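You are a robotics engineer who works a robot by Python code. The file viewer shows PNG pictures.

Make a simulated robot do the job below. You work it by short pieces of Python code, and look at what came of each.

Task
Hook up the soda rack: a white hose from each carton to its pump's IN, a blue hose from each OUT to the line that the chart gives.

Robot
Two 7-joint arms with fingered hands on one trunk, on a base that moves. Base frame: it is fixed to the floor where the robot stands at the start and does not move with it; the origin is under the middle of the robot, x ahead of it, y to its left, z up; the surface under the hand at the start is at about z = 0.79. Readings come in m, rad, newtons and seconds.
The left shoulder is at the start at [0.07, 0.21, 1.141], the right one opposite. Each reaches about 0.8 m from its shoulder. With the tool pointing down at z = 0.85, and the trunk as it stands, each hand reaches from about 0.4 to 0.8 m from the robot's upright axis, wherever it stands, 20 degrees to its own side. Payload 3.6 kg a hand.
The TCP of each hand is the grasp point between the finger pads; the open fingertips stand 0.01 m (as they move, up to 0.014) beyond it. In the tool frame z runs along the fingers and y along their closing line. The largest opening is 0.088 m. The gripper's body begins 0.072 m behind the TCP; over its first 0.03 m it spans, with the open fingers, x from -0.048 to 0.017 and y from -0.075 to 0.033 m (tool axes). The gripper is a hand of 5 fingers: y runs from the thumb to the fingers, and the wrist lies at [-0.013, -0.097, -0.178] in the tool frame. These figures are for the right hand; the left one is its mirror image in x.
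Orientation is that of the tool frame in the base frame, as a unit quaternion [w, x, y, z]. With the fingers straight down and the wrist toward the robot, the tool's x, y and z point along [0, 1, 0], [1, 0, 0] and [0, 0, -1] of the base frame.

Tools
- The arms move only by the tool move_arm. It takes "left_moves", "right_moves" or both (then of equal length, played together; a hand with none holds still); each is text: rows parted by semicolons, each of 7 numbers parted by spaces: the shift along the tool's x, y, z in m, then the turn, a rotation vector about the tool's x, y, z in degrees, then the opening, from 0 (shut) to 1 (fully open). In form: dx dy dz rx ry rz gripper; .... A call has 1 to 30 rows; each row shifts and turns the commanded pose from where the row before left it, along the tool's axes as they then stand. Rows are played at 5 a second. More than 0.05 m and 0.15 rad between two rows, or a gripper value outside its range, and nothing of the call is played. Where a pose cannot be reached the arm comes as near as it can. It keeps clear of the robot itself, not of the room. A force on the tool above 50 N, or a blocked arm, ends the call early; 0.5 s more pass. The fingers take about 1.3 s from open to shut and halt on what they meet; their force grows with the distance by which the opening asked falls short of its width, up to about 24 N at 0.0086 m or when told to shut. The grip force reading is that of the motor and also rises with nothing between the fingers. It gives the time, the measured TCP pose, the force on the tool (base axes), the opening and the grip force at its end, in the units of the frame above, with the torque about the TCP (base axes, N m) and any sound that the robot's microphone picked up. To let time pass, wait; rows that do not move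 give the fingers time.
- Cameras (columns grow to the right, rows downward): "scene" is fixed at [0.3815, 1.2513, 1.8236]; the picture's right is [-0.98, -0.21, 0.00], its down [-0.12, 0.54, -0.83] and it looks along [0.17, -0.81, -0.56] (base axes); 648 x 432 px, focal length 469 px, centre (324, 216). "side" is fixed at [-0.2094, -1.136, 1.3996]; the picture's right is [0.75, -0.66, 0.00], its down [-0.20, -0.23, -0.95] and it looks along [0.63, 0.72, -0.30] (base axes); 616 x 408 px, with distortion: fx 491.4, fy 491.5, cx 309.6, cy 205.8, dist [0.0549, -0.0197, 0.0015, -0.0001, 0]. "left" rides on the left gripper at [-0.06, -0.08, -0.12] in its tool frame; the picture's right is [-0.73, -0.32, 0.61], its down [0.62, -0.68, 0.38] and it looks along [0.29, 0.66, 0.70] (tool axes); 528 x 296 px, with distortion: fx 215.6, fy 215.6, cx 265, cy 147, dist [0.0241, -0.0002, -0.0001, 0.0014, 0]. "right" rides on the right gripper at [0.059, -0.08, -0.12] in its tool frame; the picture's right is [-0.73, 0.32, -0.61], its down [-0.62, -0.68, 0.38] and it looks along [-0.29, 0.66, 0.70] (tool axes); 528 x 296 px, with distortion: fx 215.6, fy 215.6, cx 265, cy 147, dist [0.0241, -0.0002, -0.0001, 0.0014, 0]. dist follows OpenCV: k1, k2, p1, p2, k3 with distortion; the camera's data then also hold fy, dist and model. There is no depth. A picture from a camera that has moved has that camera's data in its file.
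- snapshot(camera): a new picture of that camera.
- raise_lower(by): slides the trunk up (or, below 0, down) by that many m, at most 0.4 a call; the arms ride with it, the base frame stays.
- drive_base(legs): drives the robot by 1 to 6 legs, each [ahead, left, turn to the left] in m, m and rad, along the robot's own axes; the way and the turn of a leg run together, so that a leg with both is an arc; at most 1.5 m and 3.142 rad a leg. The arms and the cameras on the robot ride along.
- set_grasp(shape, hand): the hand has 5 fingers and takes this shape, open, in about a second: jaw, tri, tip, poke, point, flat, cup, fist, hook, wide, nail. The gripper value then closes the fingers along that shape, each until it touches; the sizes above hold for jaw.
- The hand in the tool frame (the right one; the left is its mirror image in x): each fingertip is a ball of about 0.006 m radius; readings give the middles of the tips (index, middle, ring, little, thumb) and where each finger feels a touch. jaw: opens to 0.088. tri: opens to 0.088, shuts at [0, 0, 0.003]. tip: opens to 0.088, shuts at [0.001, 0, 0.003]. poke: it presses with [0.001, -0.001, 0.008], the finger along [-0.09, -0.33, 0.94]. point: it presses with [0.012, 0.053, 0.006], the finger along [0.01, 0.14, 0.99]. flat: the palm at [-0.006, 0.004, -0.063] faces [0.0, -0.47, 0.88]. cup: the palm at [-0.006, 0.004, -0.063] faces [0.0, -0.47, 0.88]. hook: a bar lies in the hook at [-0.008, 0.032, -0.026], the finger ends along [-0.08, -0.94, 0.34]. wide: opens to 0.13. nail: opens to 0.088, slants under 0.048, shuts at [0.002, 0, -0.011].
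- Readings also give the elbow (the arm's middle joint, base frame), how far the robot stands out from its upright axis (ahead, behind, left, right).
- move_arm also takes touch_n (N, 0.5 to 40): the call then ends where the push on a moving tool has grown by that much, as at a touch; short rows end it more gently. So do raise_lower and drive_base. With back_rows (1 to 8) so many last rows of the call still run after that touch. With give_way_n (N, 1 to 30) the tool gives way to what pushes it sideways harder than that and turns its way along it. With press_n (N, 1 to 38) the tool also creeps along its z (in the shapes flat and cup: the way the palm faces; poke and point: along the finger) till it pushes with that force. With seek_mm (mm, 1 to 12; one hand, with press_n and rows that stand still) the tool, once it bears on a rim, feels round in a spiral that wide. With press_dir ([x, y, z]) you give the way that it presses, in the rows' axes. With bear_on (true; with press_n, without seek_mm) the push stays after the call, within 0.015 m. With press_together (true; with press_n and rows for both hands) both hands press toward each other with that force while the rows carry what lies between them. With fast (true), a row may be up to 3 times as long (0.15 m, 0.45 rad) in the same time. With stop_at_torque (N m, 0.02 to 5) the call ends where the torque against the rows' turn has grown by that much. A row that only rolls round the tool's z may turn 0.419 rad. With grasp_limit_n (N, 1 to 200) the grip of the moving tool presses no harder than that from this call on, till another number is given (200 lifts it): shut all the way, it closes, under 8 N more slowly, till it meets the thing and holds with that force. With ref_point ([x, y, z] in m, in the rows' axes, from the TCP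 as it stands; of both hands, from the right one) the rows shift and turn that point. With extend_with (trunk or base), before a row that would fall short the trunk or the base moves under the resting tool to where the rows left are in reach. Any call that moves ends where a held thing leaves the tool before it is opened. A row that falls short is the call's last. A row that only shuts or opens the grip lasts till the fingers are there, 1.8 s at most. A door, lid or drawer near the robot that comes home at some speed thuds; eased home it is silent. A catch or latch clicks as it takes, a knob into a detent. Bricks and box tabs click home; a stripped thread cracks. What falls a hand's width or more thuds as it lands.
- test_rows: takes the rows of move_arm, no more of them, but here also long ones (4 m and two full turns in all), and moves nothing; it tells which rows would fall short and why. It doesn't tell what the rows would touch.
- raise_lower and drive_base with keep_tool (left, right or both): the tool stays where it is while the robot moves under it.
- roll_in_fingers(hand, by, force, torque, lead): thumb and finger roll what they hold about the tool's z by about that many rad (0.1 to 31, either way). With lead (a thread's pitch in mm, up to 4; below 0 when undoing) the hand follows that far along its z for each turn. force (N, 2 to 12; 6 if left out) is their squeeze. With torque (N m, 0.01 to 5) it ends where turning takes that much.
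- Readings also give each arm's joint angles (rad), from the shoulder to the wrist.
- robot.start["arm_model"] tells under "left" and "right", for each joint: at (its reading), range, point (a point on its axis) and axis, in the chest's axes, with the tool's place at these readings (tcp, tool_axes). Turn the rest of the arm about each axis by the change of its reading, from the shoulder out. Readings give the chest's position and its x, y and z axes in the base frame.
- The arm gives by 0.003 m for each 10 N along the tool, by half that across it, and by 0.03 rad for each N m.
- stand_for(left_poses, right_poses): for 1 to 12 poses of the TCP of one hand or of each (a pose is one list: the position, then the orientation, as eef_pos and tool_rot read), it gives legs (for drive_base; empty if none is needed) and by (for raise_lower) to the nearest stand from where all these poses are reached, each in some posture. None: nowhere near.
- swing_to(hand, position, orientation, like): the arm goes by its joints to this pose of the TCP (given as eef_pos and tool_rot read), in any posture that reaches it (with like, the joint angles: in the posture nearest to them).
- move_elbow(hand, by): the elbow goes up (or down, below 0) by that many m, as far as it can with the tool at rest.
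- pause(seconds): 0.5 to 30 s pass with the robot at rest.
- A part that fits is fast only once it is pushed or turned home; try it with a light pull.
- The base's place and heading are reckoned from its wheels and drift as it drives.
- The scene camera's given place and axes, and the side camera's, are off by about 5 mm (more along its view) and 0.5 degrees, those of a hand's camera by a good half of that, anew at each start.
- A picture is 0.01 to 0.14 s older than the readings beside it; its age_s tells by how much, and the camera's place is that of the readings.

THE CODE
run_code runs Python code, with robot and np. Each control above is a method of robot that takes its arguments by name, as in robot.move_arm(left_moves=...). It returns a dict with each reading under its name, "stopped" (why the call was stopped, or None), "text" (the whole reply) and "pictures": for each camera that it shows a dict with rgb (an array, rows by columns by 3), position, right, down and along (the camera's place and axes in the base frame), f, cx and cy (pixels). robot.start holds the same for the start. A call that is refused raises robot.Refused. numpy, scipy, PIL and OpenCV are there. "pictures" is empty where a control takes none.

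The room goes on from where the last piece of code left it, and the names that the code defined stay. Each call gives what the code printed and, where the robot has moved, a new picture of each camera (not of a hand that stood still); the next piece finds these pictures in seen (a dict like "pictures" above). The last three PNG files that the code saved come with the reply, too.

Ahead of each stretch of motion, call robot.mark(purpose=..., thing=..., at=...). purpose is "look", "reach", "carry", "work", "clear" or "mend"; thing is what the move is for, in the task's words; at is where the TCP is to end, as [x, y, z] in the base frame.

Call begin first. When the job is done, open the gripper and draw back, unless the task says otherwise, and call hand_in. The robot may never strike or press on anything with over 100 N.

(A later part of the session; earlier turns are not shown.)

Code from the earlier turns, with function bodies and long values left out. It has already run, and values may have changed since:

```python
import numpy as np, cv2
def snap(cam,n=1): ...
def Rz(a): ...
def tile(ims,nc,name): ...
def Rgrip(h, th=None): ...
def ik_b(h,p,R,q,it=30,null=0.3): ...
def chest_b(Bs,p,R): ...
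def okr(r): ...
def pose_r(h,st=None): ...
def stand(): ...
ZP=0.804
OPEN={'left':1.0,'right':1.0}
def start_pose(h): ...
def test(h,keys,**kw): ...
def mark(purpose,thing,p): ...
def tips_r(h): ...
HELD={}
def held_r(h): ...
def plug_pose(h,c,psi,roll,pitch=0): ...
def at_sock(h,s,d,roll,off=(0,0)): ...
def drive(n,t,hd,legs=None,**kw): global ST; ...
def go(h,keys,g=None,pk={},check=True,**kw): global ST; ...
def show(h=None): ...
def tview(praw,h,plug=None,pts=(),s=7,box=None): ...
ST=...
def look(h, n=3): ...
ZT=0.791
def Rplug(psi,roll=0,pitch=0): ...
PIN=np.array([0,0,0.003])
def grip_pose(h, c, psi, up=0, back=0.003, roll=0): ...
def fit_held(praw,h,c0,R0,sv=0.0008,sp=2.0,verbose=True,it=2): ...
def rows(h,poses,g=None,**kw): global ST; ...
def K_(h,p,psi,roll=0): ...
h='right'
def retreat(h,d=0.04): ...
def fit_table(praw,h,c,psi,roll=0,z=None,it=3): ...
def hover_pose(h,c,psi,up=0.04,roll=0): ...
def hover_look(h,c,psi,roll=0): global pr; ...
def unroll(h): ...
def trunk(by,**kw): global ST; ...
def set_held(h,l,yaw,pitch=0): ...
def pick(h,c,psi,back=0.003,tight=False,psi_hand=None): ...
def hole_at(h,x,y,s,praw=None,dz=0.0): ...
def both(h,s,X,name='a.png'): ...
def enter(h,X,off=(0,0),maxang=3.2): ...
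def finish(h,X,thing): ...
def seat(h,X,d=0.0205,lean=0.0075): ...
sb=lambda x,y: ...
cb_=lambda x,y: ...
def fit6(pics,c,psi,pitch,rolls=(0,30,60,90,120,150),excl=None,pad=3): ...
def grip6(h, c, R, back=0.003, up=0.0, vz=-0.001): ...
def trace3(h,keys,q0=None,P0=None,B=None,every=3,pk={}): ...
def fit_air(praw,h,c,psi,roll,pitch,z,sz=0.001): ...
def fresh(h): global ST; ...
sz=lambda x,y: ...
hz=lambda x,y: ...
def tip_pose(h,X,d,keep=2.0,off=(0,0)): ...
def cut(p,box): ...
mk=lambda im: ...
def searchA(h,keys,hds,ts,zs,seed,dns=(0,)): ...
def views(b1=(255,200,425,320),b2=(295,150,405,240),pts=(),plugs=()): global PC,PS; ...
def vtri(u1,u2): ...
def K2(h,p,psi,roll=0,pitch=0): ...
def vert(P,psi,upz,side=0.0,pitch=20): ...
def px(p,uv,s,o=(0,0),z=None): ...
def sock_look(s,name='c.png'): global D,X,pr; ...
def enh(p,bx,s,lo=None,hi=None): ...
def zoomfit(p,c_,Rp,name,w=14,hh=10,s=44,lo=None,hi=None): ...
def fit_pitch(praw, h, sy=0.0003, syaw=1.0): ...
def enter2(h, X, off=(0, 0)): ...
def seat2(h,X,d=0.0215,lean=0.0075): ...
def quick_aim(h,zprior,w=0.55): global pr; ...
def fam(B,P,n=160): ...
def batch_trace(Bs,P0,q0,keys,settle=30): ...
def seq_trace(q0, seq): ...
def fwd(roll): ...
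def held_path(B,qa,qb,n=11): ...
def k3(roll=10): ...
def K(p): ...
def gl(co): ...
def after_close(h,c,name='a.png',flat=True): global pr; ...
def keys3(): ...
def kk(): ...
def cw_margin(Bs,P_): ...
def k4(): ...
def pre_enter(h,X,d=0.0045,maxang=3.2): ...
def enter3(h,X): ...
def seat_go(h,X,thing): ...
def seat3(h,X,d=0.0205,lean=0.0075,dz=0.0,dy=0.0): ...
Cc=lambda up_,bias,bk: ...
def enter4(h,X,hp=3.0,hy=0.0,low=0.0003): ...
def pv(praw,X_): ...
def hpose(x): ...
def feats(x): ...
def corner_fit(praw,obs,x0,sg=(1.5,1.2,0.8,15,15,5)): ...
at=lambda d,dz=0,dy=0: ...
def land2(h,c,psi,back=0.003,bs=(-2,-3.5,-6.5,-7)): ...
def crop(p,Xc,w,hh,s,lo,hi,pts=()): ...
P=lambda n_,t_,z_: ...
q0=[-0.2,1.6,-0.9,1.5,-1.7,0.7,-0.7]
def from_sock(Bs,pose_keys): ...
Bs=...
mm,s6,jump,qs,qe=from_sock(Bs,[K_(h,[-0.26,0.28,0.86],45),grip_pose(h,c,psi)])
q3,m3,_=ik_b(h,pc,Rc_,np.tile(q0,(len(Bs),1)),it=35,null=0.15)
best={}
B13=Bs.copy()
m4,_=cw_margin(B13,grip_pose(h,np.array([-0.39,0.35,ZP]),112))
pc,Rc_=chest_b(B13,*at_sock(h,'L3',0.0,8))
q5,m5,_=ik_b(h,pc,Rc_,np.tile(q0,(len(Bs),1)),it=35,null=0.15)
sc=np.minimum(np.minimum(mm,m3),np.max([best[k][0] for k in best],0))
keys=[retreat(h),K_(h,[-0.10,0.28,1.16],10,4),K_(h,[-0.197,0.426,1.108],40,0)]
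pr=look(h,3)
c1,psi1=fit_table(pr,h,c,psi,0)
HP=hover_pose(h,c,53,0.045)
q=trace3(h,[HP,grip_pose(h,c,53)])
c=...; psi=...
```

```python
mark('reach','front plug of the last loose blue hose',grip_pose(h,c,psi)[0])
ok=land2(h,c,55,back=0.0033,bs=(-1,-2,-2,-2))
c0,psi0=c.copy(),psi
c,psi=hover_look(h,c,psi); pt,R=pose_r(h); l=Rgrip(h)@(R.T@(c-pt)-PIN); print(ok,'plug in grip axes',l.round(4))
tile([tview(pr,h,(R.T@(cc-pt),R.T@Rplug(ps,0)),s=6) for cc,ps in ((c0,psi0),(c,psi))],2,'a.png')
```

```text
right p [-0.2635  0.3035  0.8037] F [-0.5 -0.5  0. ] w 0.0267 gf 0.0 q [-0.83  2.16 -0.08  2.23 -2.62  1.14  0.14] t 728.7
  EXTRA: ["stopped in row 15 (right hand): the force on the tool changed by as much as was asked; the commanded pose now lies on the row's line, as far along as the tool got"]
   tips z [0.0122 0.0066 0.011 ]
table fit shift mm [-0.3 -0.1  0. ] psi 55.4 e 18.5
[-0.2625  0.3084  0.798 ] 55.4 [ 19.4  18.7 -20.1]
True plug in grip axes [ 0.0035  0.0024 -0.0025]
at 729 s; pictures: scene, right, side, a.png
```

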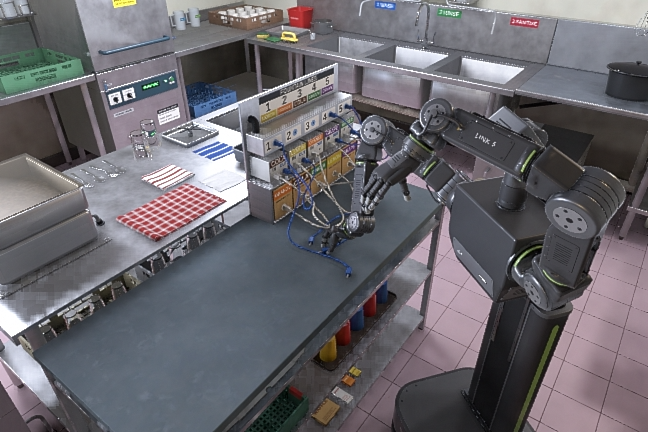

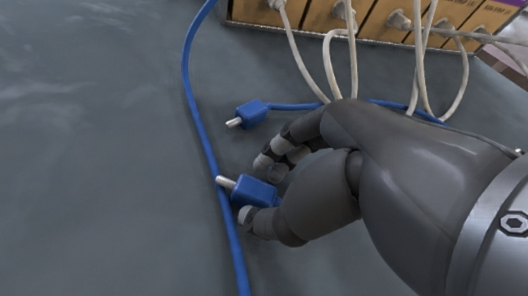

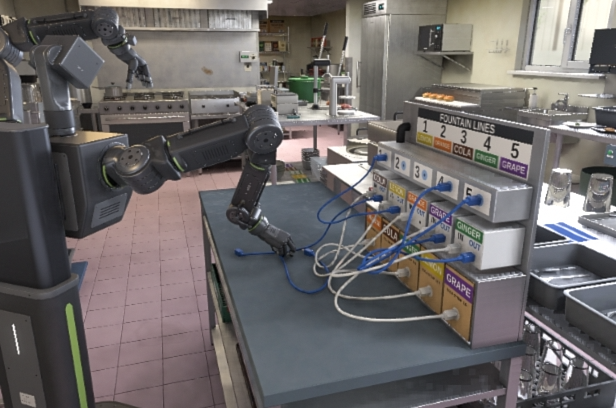

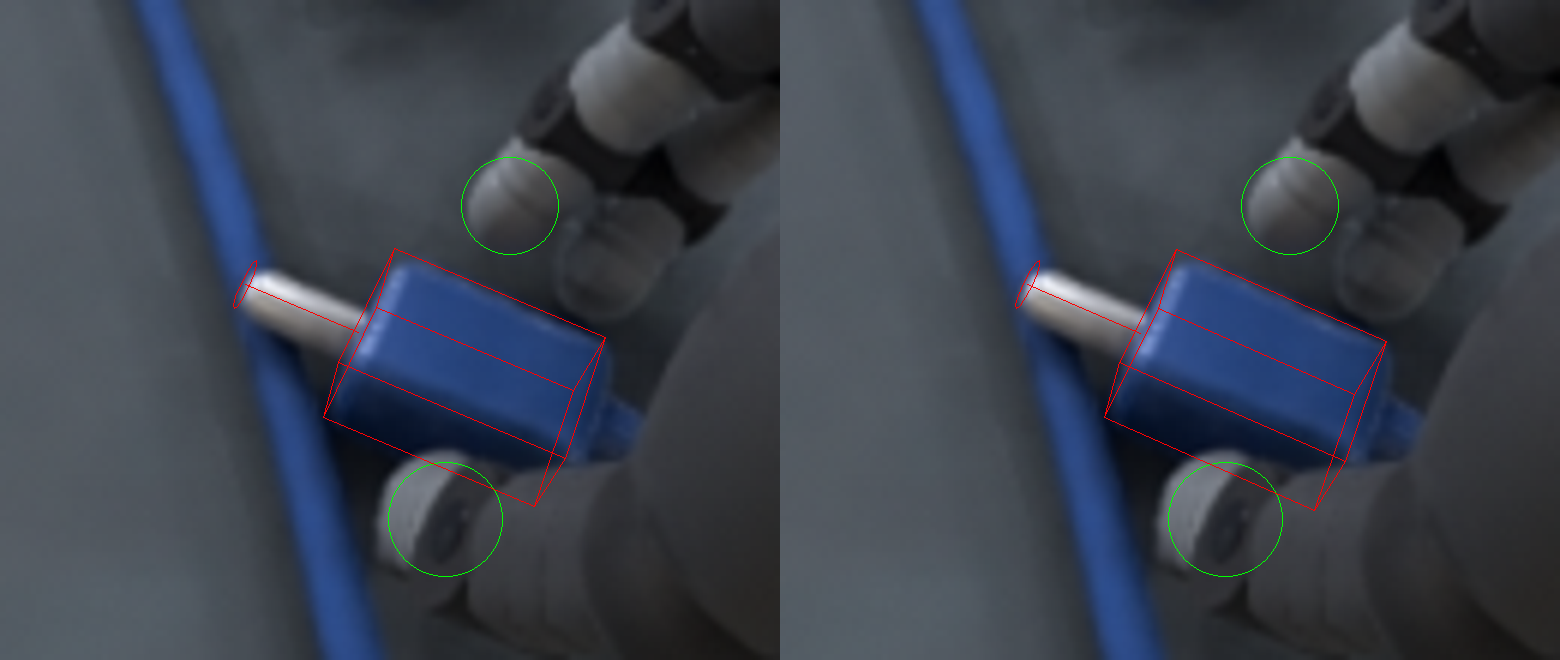

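```python
a=start_pose(h); d=Rz(np.radians(55))@np.array([0.0,0.001,-0.0013]); b=(a[0]+d,a[1])
rows(h,[b,b],g=0.0,grasp_limit_n=20)
pr=snap(h,3); pt,R=pose_r(h); print((tips_r(h)[[0,1,4],2]-ZT).round(4),(Rgrip(h)@(R.T@(c-pt)-PIN)).round(4))
N=Rgrip(h).T; fit_held(pr,h,PIN+N@np.array([0.003,0.0003,-0.001]),N,sv=0.00005,sp=0.1); unroll(h); tview(pr,h,HELD[h],s=9).save('a.png')
```

```text
right p [-0.2634  0.3034  0.8038] F [ 0.4 -1.5  4.1] w 0.0124 gf 10.4 q [-0.84  2.16 -0.07  2.23 -2.62  1.15  0.14] t 729.7
   tips [[7.0, 11.4, 3.5], [-0.4, -16.9, 2.9]] touch [[-10.3, 8.7, 9.4], [0.0, -10.6, 2.4]]
[0.0126 0.0062 0.01  ] [ 0.0034  0.0021 -0.0031]
held: centre [ 3.5  2.9 -1. ] tip [31.   4.3 -1. ] roll/pitch/yaw [7.1 0.1 2.9] change [ 0.5  2.6 -0.   7.1  0.1  2.9] e 20.2
at 730 s; pictures: scene, right, side, a.png
```

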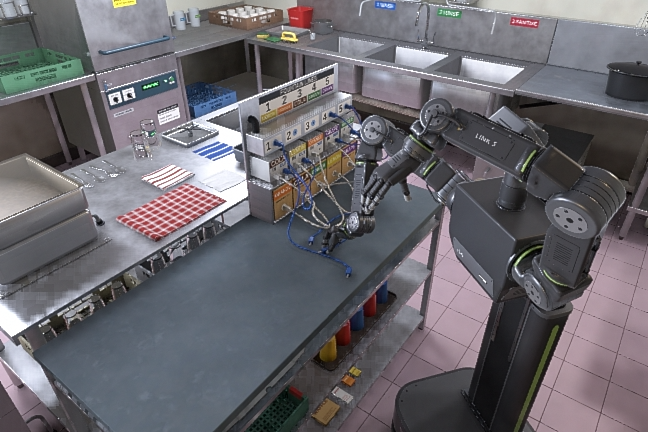

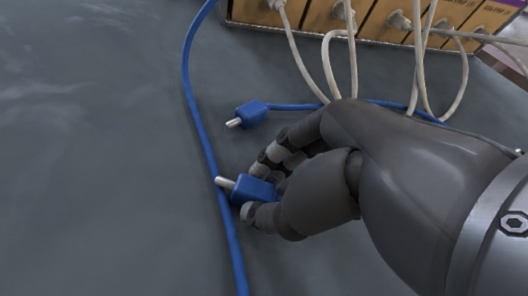

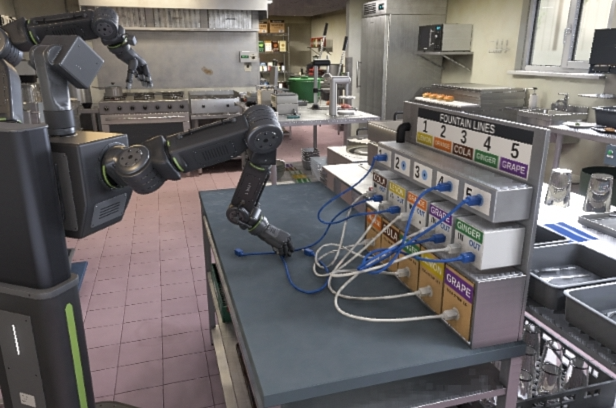

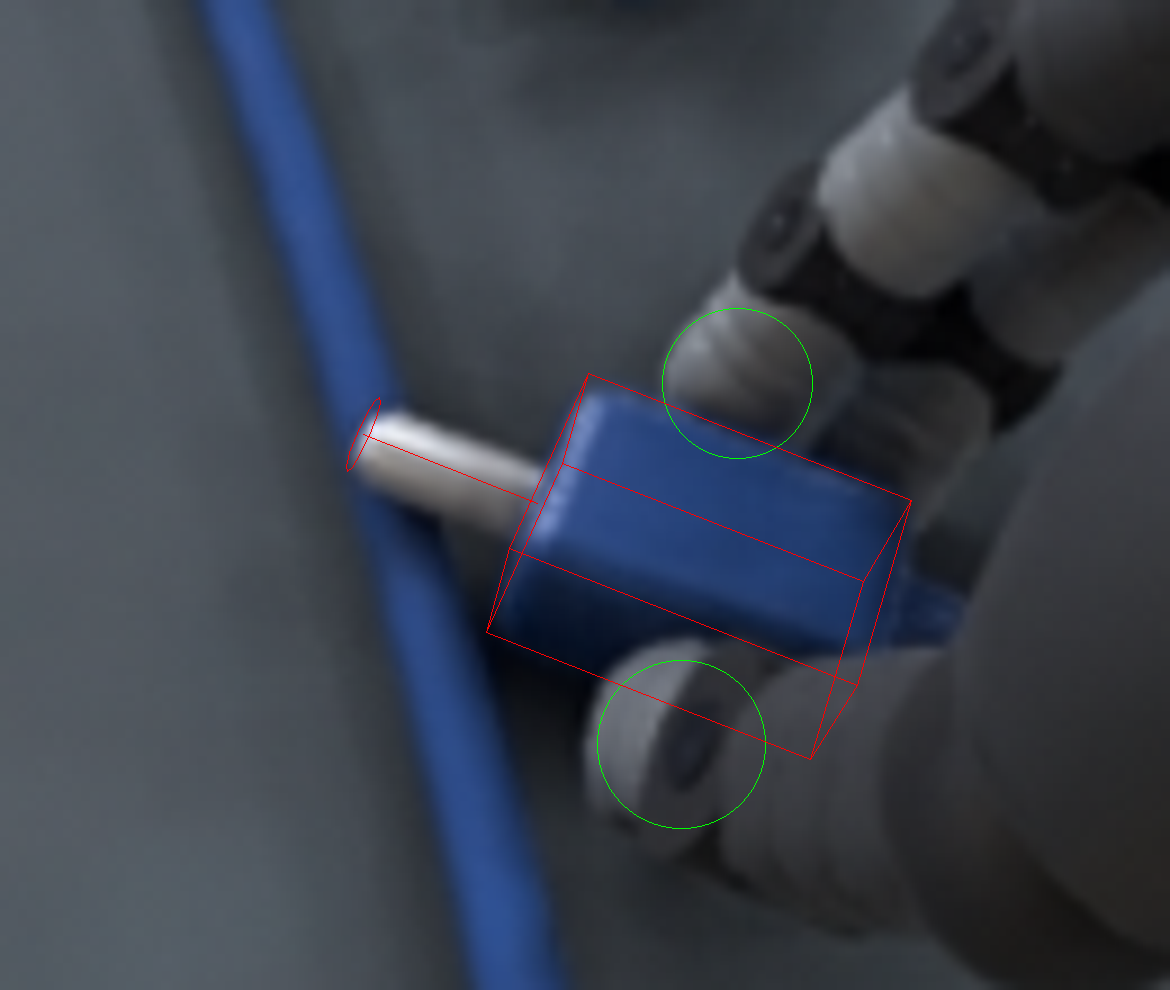

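```python
ST=robot.move_arm(right_moves='0 0 0 0 0 0 0',grasp_limit_n=20); show(h)
pr=snap(h,3); pt,R=pose_r(h); print((tips_r(h)[[0,1,4],2]-ZT).round(4),(Rgrip(h)@(R.T@(c-pt)-PIN)).round(4)); print(np.array(ST[h+'_fingertips'])[[0,1,4]]*1000)
N=Rgrip(h).T; fit_held(pr,h,PIN+N@np.array([0.003,0.0003,-0.0015]),N,sv=0.00005,sp=0.1); unroll(h); tview(pr,h,HELD[h],s=9).save('a.png')
```

```text
right p [-0.2636  0.304   0.8037] F [ 1.1 -0.2  3.1] w 0.0078 gf 19.7 q [-0.84  2.16 -0.07  2.23 -2.62  1.14  0.14] t 730.5
   tips [[11.1, 7.4, 3.0], [-0.5, -12.4, 1.5]] touch [[11.0, 4.8, 3.0], [-9.6, 8.1, 4.4], [-1.1, -9.0, 2.9]]
[0.0146 0.0069 0.0111] [ 0.003   0.0016 -0.003 ]
[[ 11.1   7.4   3. ]
 [ -8.2  12.6   2.6]
 [ -0.5 -12.4   1.5]]
held: centre [ 3.3  1.4 -1.5] tip [30.6  5.4 -1.7] roll/pitch/yaw [-4.   0.   8.4] change [ 0.3  1.1 -0.  -4.   0.   8.4] e 23.6
at 730 s; pictures: scene, right, side, a.png
```

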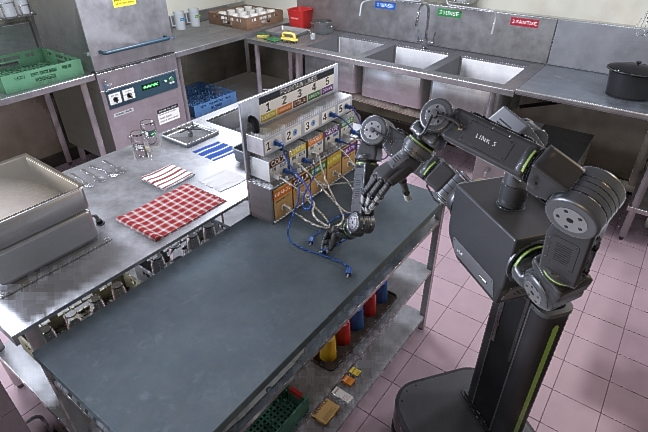

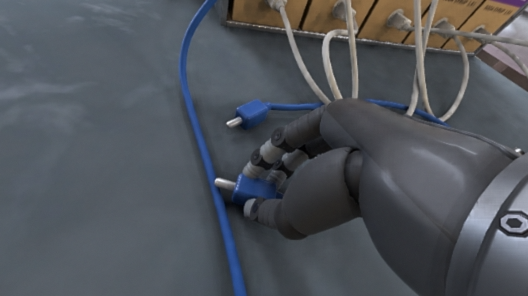

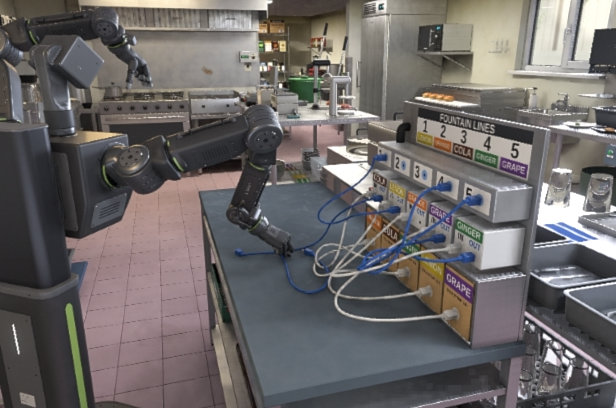

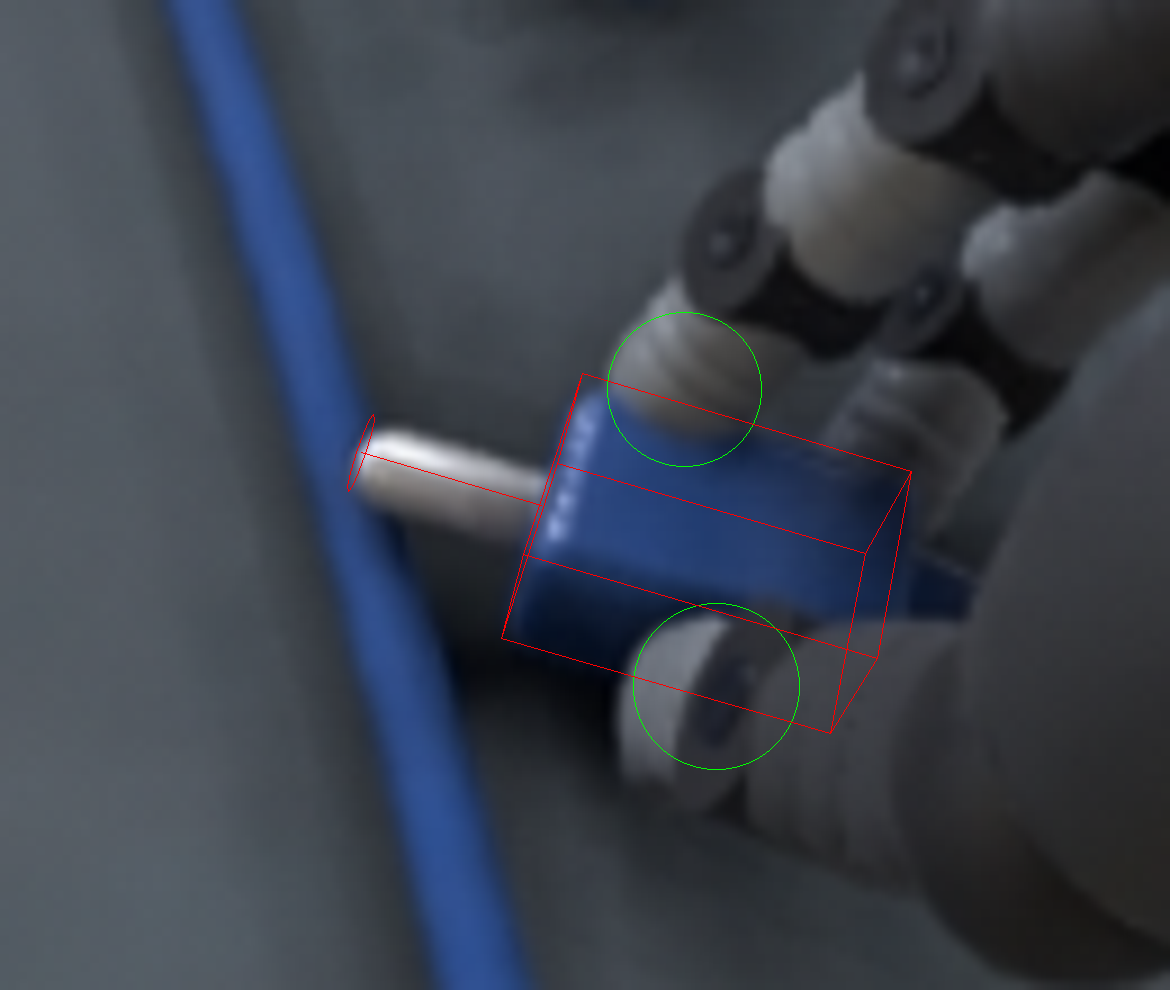

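```python
cc,Rp=held_r(h); cc[2]=ZP; ps=np.degrees(np.arctan2(Rp[1,0],Rp[0,0])); print(cc,ps)
a=start_pose(h); b=grip_pose(h,cc,ps-1.5,0,0.0026); b=(np.r_[b[0][:2],a[0][2]]+Rz(np.radians(ps))@[0,0.0004,0],b[1]); print((b[0]-a[0])*1000)
up_=(b[0]+[0,0,0.0012],b[1])
mark('mend','front plug of the last loose blue hose',b[0])
rows(h,[a,up_,b],g=[0.22,0.22,0.22])
pr=snap(h,3); c2,psi2=fit_table(pr,h,cc,ps,0); pt,R=pose_r(h); print((tips_r(h)[[0,1,4],2]-ZT).round(4),(Rgrip(h)@(R.T@(c2-pt)-PIN)).round(4),psi2); print(np.array(ST[h+'_fingertips'])[[0,1,4]]*1000)
tview(pr,h,(R.T@(c2-pt),R.T@Rplug(psi2,0)),s=9).save('a.png')
```

```text
[-0.2621  0.3086  0.7982] 63.18104580797405
[-0.257   1.6023  0.    ]
right p [-0.2654  0.3048  0.8027] F [0.8 0.4 3.2] w 0.0225 gf 0.1 q [-0.78  2.14 -0.15  2.25 -2.75  1.09  0.1 ] t 732.2
   tips [[12.8, 12.4, 2.7], [-1.0, -17.9, 1.8]] touch [[-10.6, 16.9, 9.4]]
table fit shift mm [-2.   0.5 -0.2] psi 62.5 e 21.7
[0.0147 0.0052 0.0096] [ 0.0031  0.0009 -0.002 ] 62.54268143627423
[[ 12.8  12.4   2.7]
 [ -7.6  19.5   3.7]
 [ -1.  -17.9   1.8]]
at 732 s; pictures: scene, right, side, a.png
```

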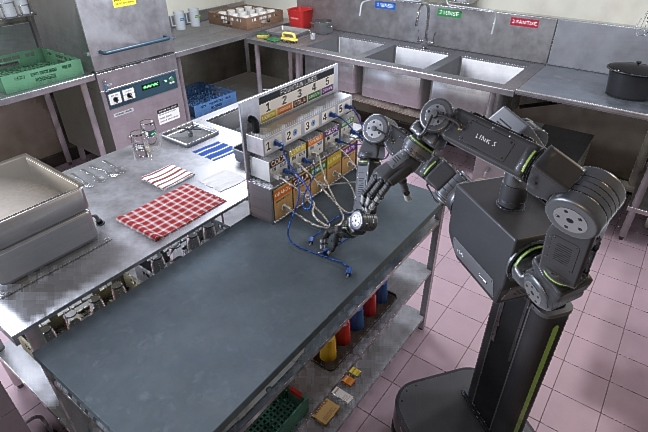

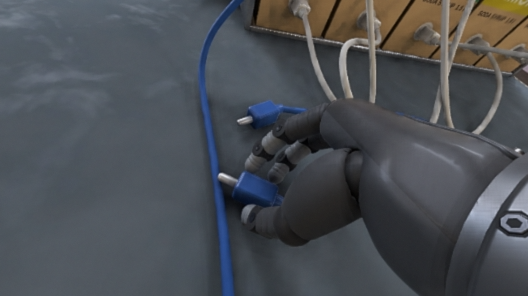

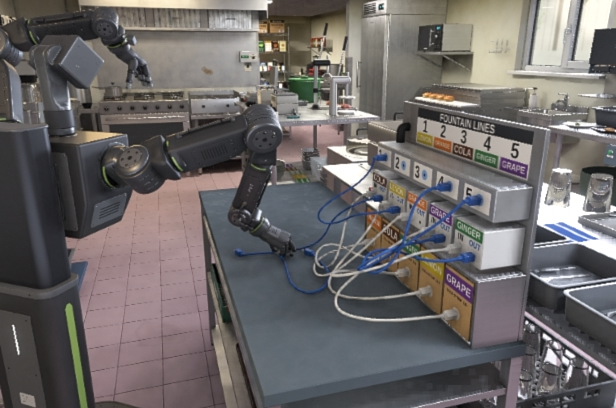

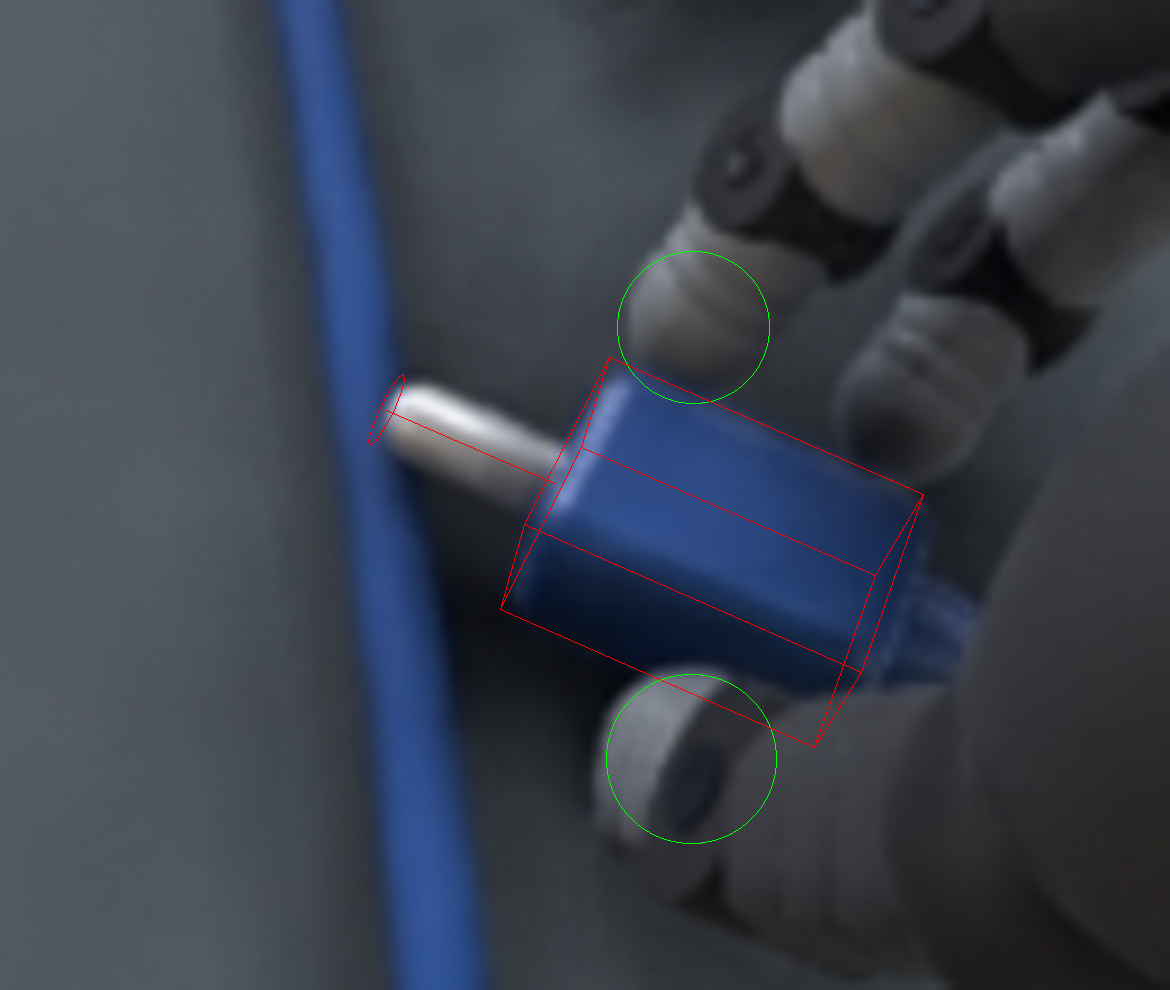

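```python
a=start_pose(h); b=(a[0]+[0,0,0.001],a[1])
rows(h,[b,b],g=[0.34,0.34]); print(np.array(ST[h+'_fingertips'])[[0,1,4]]*1000,(tips_r(h)[[0,1,4],2]-ZT).round(4))
```

```text
right p [-0.2643  0.3037  0.8042] F [ 0.3 -0.6  2.9] w 0.0331 gf 0.0 q [-0.78  2.14 -0.16  2.25 -2.75  1.09  0.1 ] t 733.4
   tips [[7.2, 20.7, 2.5], [-0.8, -22.2, 2.6]] touch [[-11.1, 24.8, 9.6]]
[[  7.2  20.7   2.5]
 [ -7.   25.1   4. ]
 [ -0.8 -22.2   2.6]] [0.014  0.0067 0.0105]
at 733 s; pictures: scene, right, side
```

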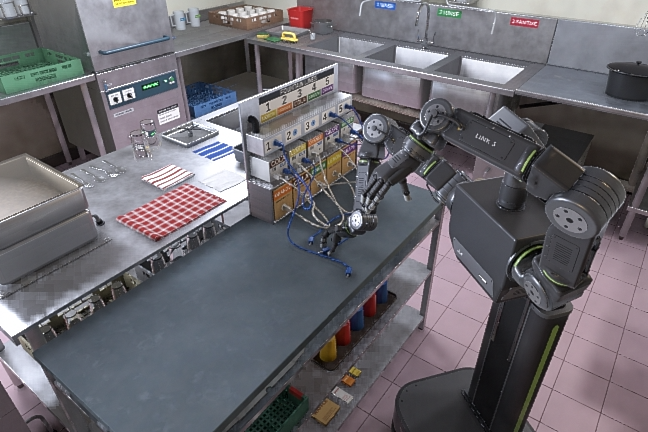

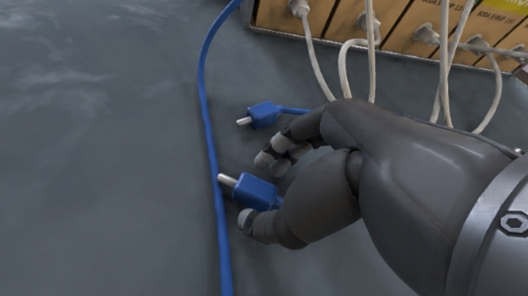

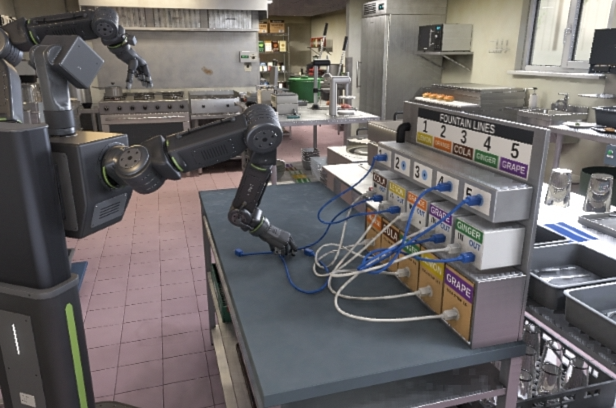

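```python
ST=robot.move_arm(right_moves='0 0 0 0 0 0 0;0 0 0 0 0 0 0',grasp_limit_n=20); OPEN[h]=0.0; show(h)
pr=snap(h,3); pt,R=pose_r(h); print((tips_r(h)[[0,1,4],2]-ZT).round(4),(Rgrip(h)@(R.T@(c2-pt)-PIN)).round(4)); print(np.array(ST[h+'_fingertips'])[[0,1,4]]*1000)
N=Rgrip(h).T; fit_held(pr,h,PIN+N@np.array([0.003,0.0003,-0.0012]),N,sv=0.00005,sp=0.1); unroll(h); tview(pr,h,HELD[h],s=9).save('a.png')
```

```text
right p [-0.2661  0.3037  0.8025] F [0.  0.1 0.5] w 0.0102 gf 15.5 q [-0.78  2.14 -0.16  2.25 -2.75  1.09  0.1 ] t 735.0
   tips [[7.4, 8.3, 4.1], [-1.2, -14.1, 2.8]] touch [[8.3, 6.1, 4.0], [-8.2, 6.5, 3.3], [0.2, -9.4, 2.4]]
[0.0109 0.0063 0.0084] [ 0.0044  0.0008 -0.0018]
[[  7.4   8.3   4.1]
 [ -7.7  11.3   2.2]
 [ -1.2 -14.1   2.8]]
held: centre [ 2.6  1.9 -1.2] tip [30.1  3.5 -1.2] roll/pitch/yaw [2.3 0.  3.3] change [-0.4  1.6  0.   2.3  0.   3.3] e 23.4
at 735 s; pictures: scene, right, side, a.png
```

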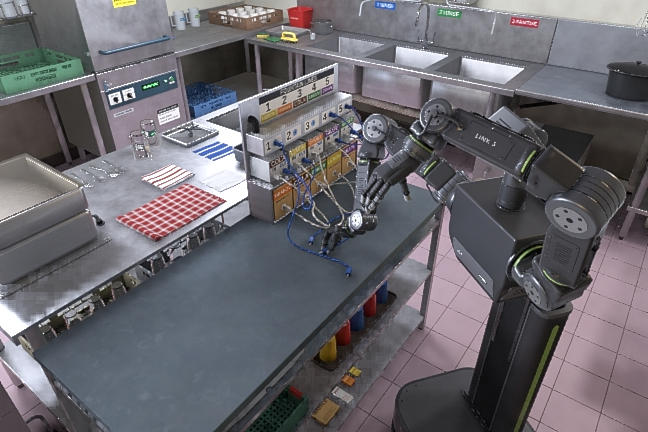

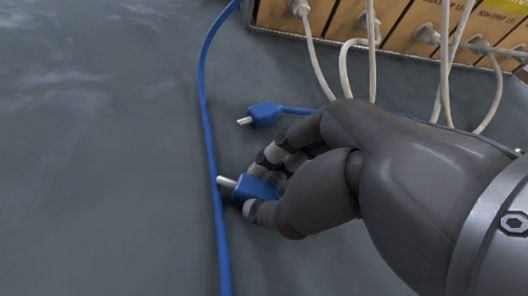

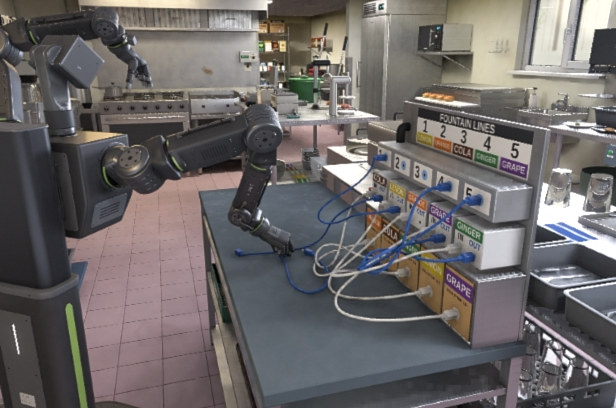

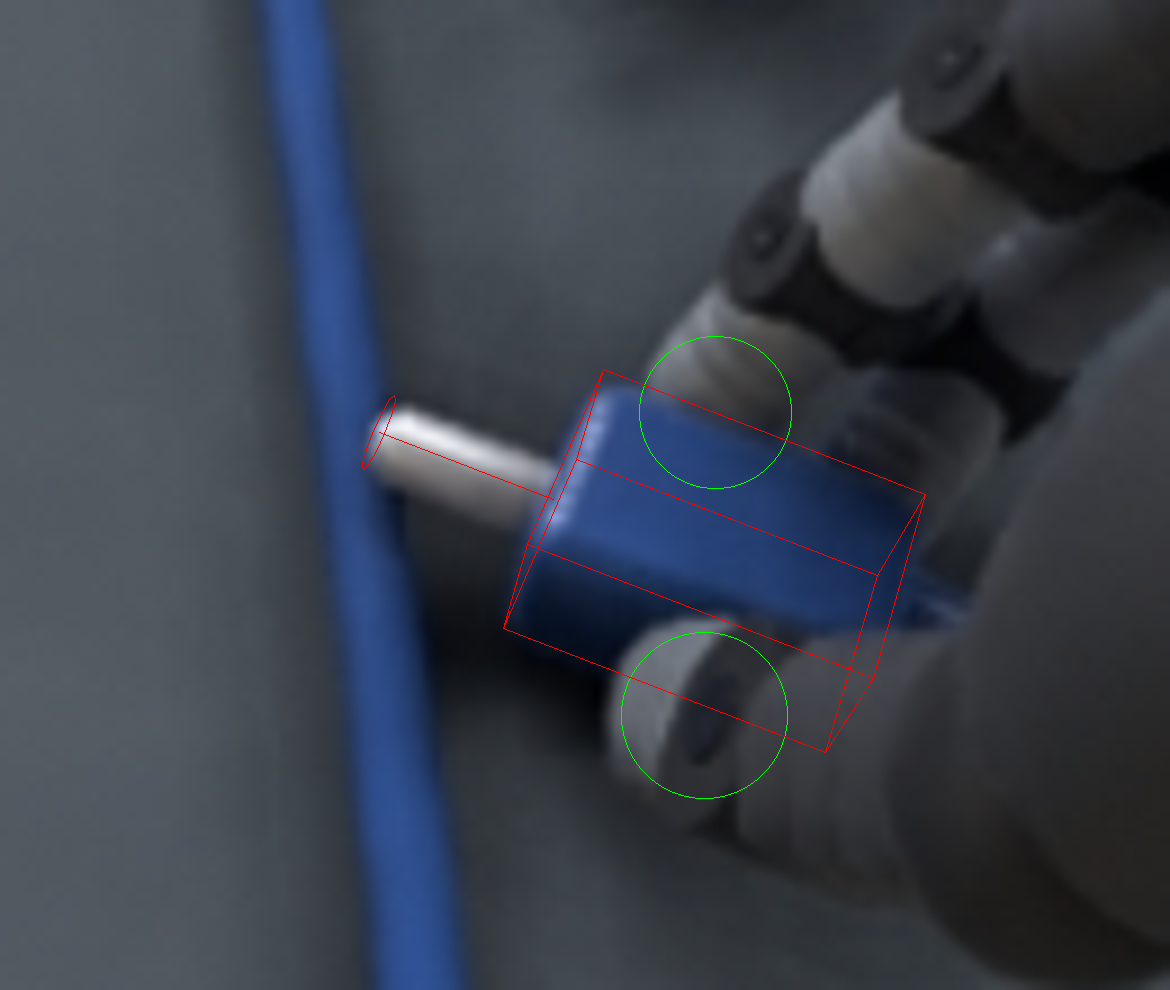

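```python
set_held(h,[2.6,1.6,-1.0],3.0,-2)
cc,Rp=held_r(h)
keys=[plug_pose(h,cc+[-0.006,-0.010,0.035],56,0,-2),plug_pose(h,[-0.30,0.18,0.87],20,0),plug_pose(h,[-0.36,-0.08,0.89],-35,0),plug_pose(h,[-0.49,-0.33,0.92],-85,0)]
q=trace3(h,keys); print(test(h,keys)); 
for far in ([-0.60,-0.37,0.95],[-0.66,-0.34,0.97],[-0.56,-0.42,0.96]):
    for ps in (-85,-100): print(far,ps); trace3(h,[plug_pose(h,far,ps,0)],q0=q,P0=keys[-1],every=0)
```

```text
0.14 [-0.28  0.26  0.85] [-0.56  2.18 -0.25  2.38 -2.42  1.22  0.18]
   0.07 [-0.3   0.19  0.87] [-0.39  2.28 -0.44  2.44 -2.15  1.21  0.37]
   0.05 [-0.32  0.09  0.88] [-0.19  2.34 -0.8   2.46 -2.01  1.1   0.46]
   0.15 [-0.35 -0.02  0.89] [-0.03  2.4  -1.17  2.36 -1.84  0.95  0.42]
   0.14 [-0.39 -0.12  0.9 ] [ 0.04  2.42 -1.5   2.17 -1.56  0.8   0.23]
   0.21 [-0.44 -0.23  0.91] [ 0.14  2.36 -1.86  1.86 -1.13  0.76 -0.12]
   0.34 [-0.49 -0.33  0.92] [ 0.35  2.22 -2.23  1.42 -0.73  0.93 -0.43]
  min margin 0.05 min |q6| 0.74 21 rows
every row is in reach
[-0.6, -0.37, 0.95] -85
  min margin 0.04 min |q6| 0.77 4 rows
[-0.6, -0.37, 0.95] -100
  min margin 0.01 min |q6| 0.93 4 rows
[-0.66, -0.34, 0.97] -85
  min margin -0.12 min |q6| 0.61 5 rows
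[-0.66, -0.34, 0.97] -100
  min margin -0.1 min |q6| 0.86 5 rows
[-0.56, -0.42, 0.96] -85
  min margin 0.04 min |q6| 0.92 4 rows
[-0.56, -0.42, 0.96] -100
  min margin 0.0 min |q6| 0.96 4 rows
at 735 s; pictures: scene, side
```

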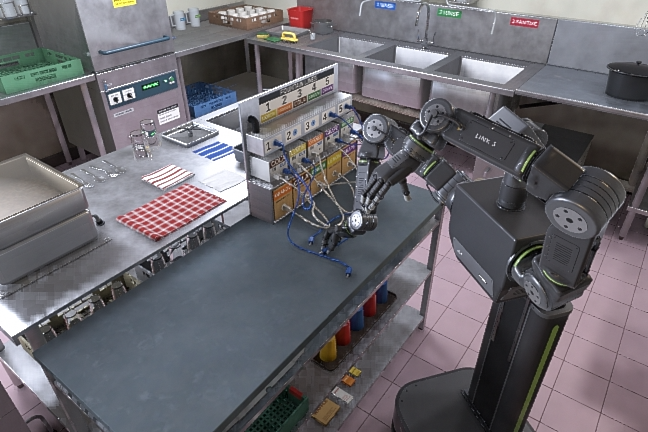

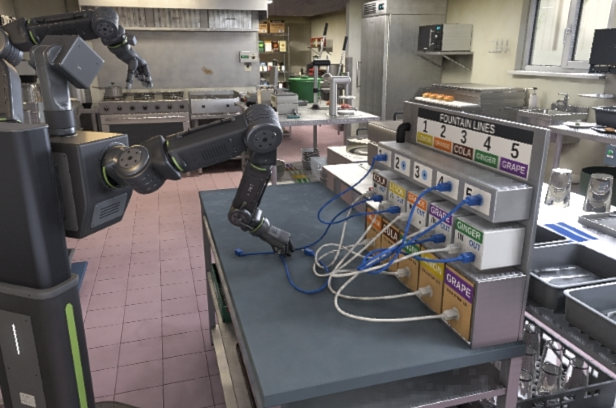

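```python
keys=[plug_pose(h,cc+[-0.005,-0.010,0.032],55,0,-2),plug_pose(h,[-0.29,0.18,0.855],12,0),plug_pose(h,[-0.335,-0.08,0.875],-40,0),plug_pose(h,[-0.49,-0.33,0.91],-85,0)]
q=trace3(h,keys,every=0)
mark('carry','last blue hose, drawn out from under the white loops',keys[-1][0])
go(h,keys)
views(b1=(225,190,425,350),b2=(275,150,430,295))
```

```text
min margin 0.16 min |q6| 0.76 22 rows
go 22 rows; off mm [ 2.2  0.3 -2.8] deg [ 0.08 -0.38  0.39]
right p [-0.4896 -0.3261  0.9111] F [-0.1  0.2 -0.6] w 0.0082 gf 20.4 q [ 0.45  2.24 -2.24  1.43 -0.84  0.94 -0.36] t 740.0
   tips [[5.0, 9.8, 4.5], [-0.7, -13.6, 2.2]] touch [[5.1, 7.1, 4.6], [-8.0, 6.3, 2.2], [-1.0, -10.0, 3.3]]
scales (225, 190) 7 (275, 150) 9
at 742 s; pictures: scene, right, side, a.png, b.png
```

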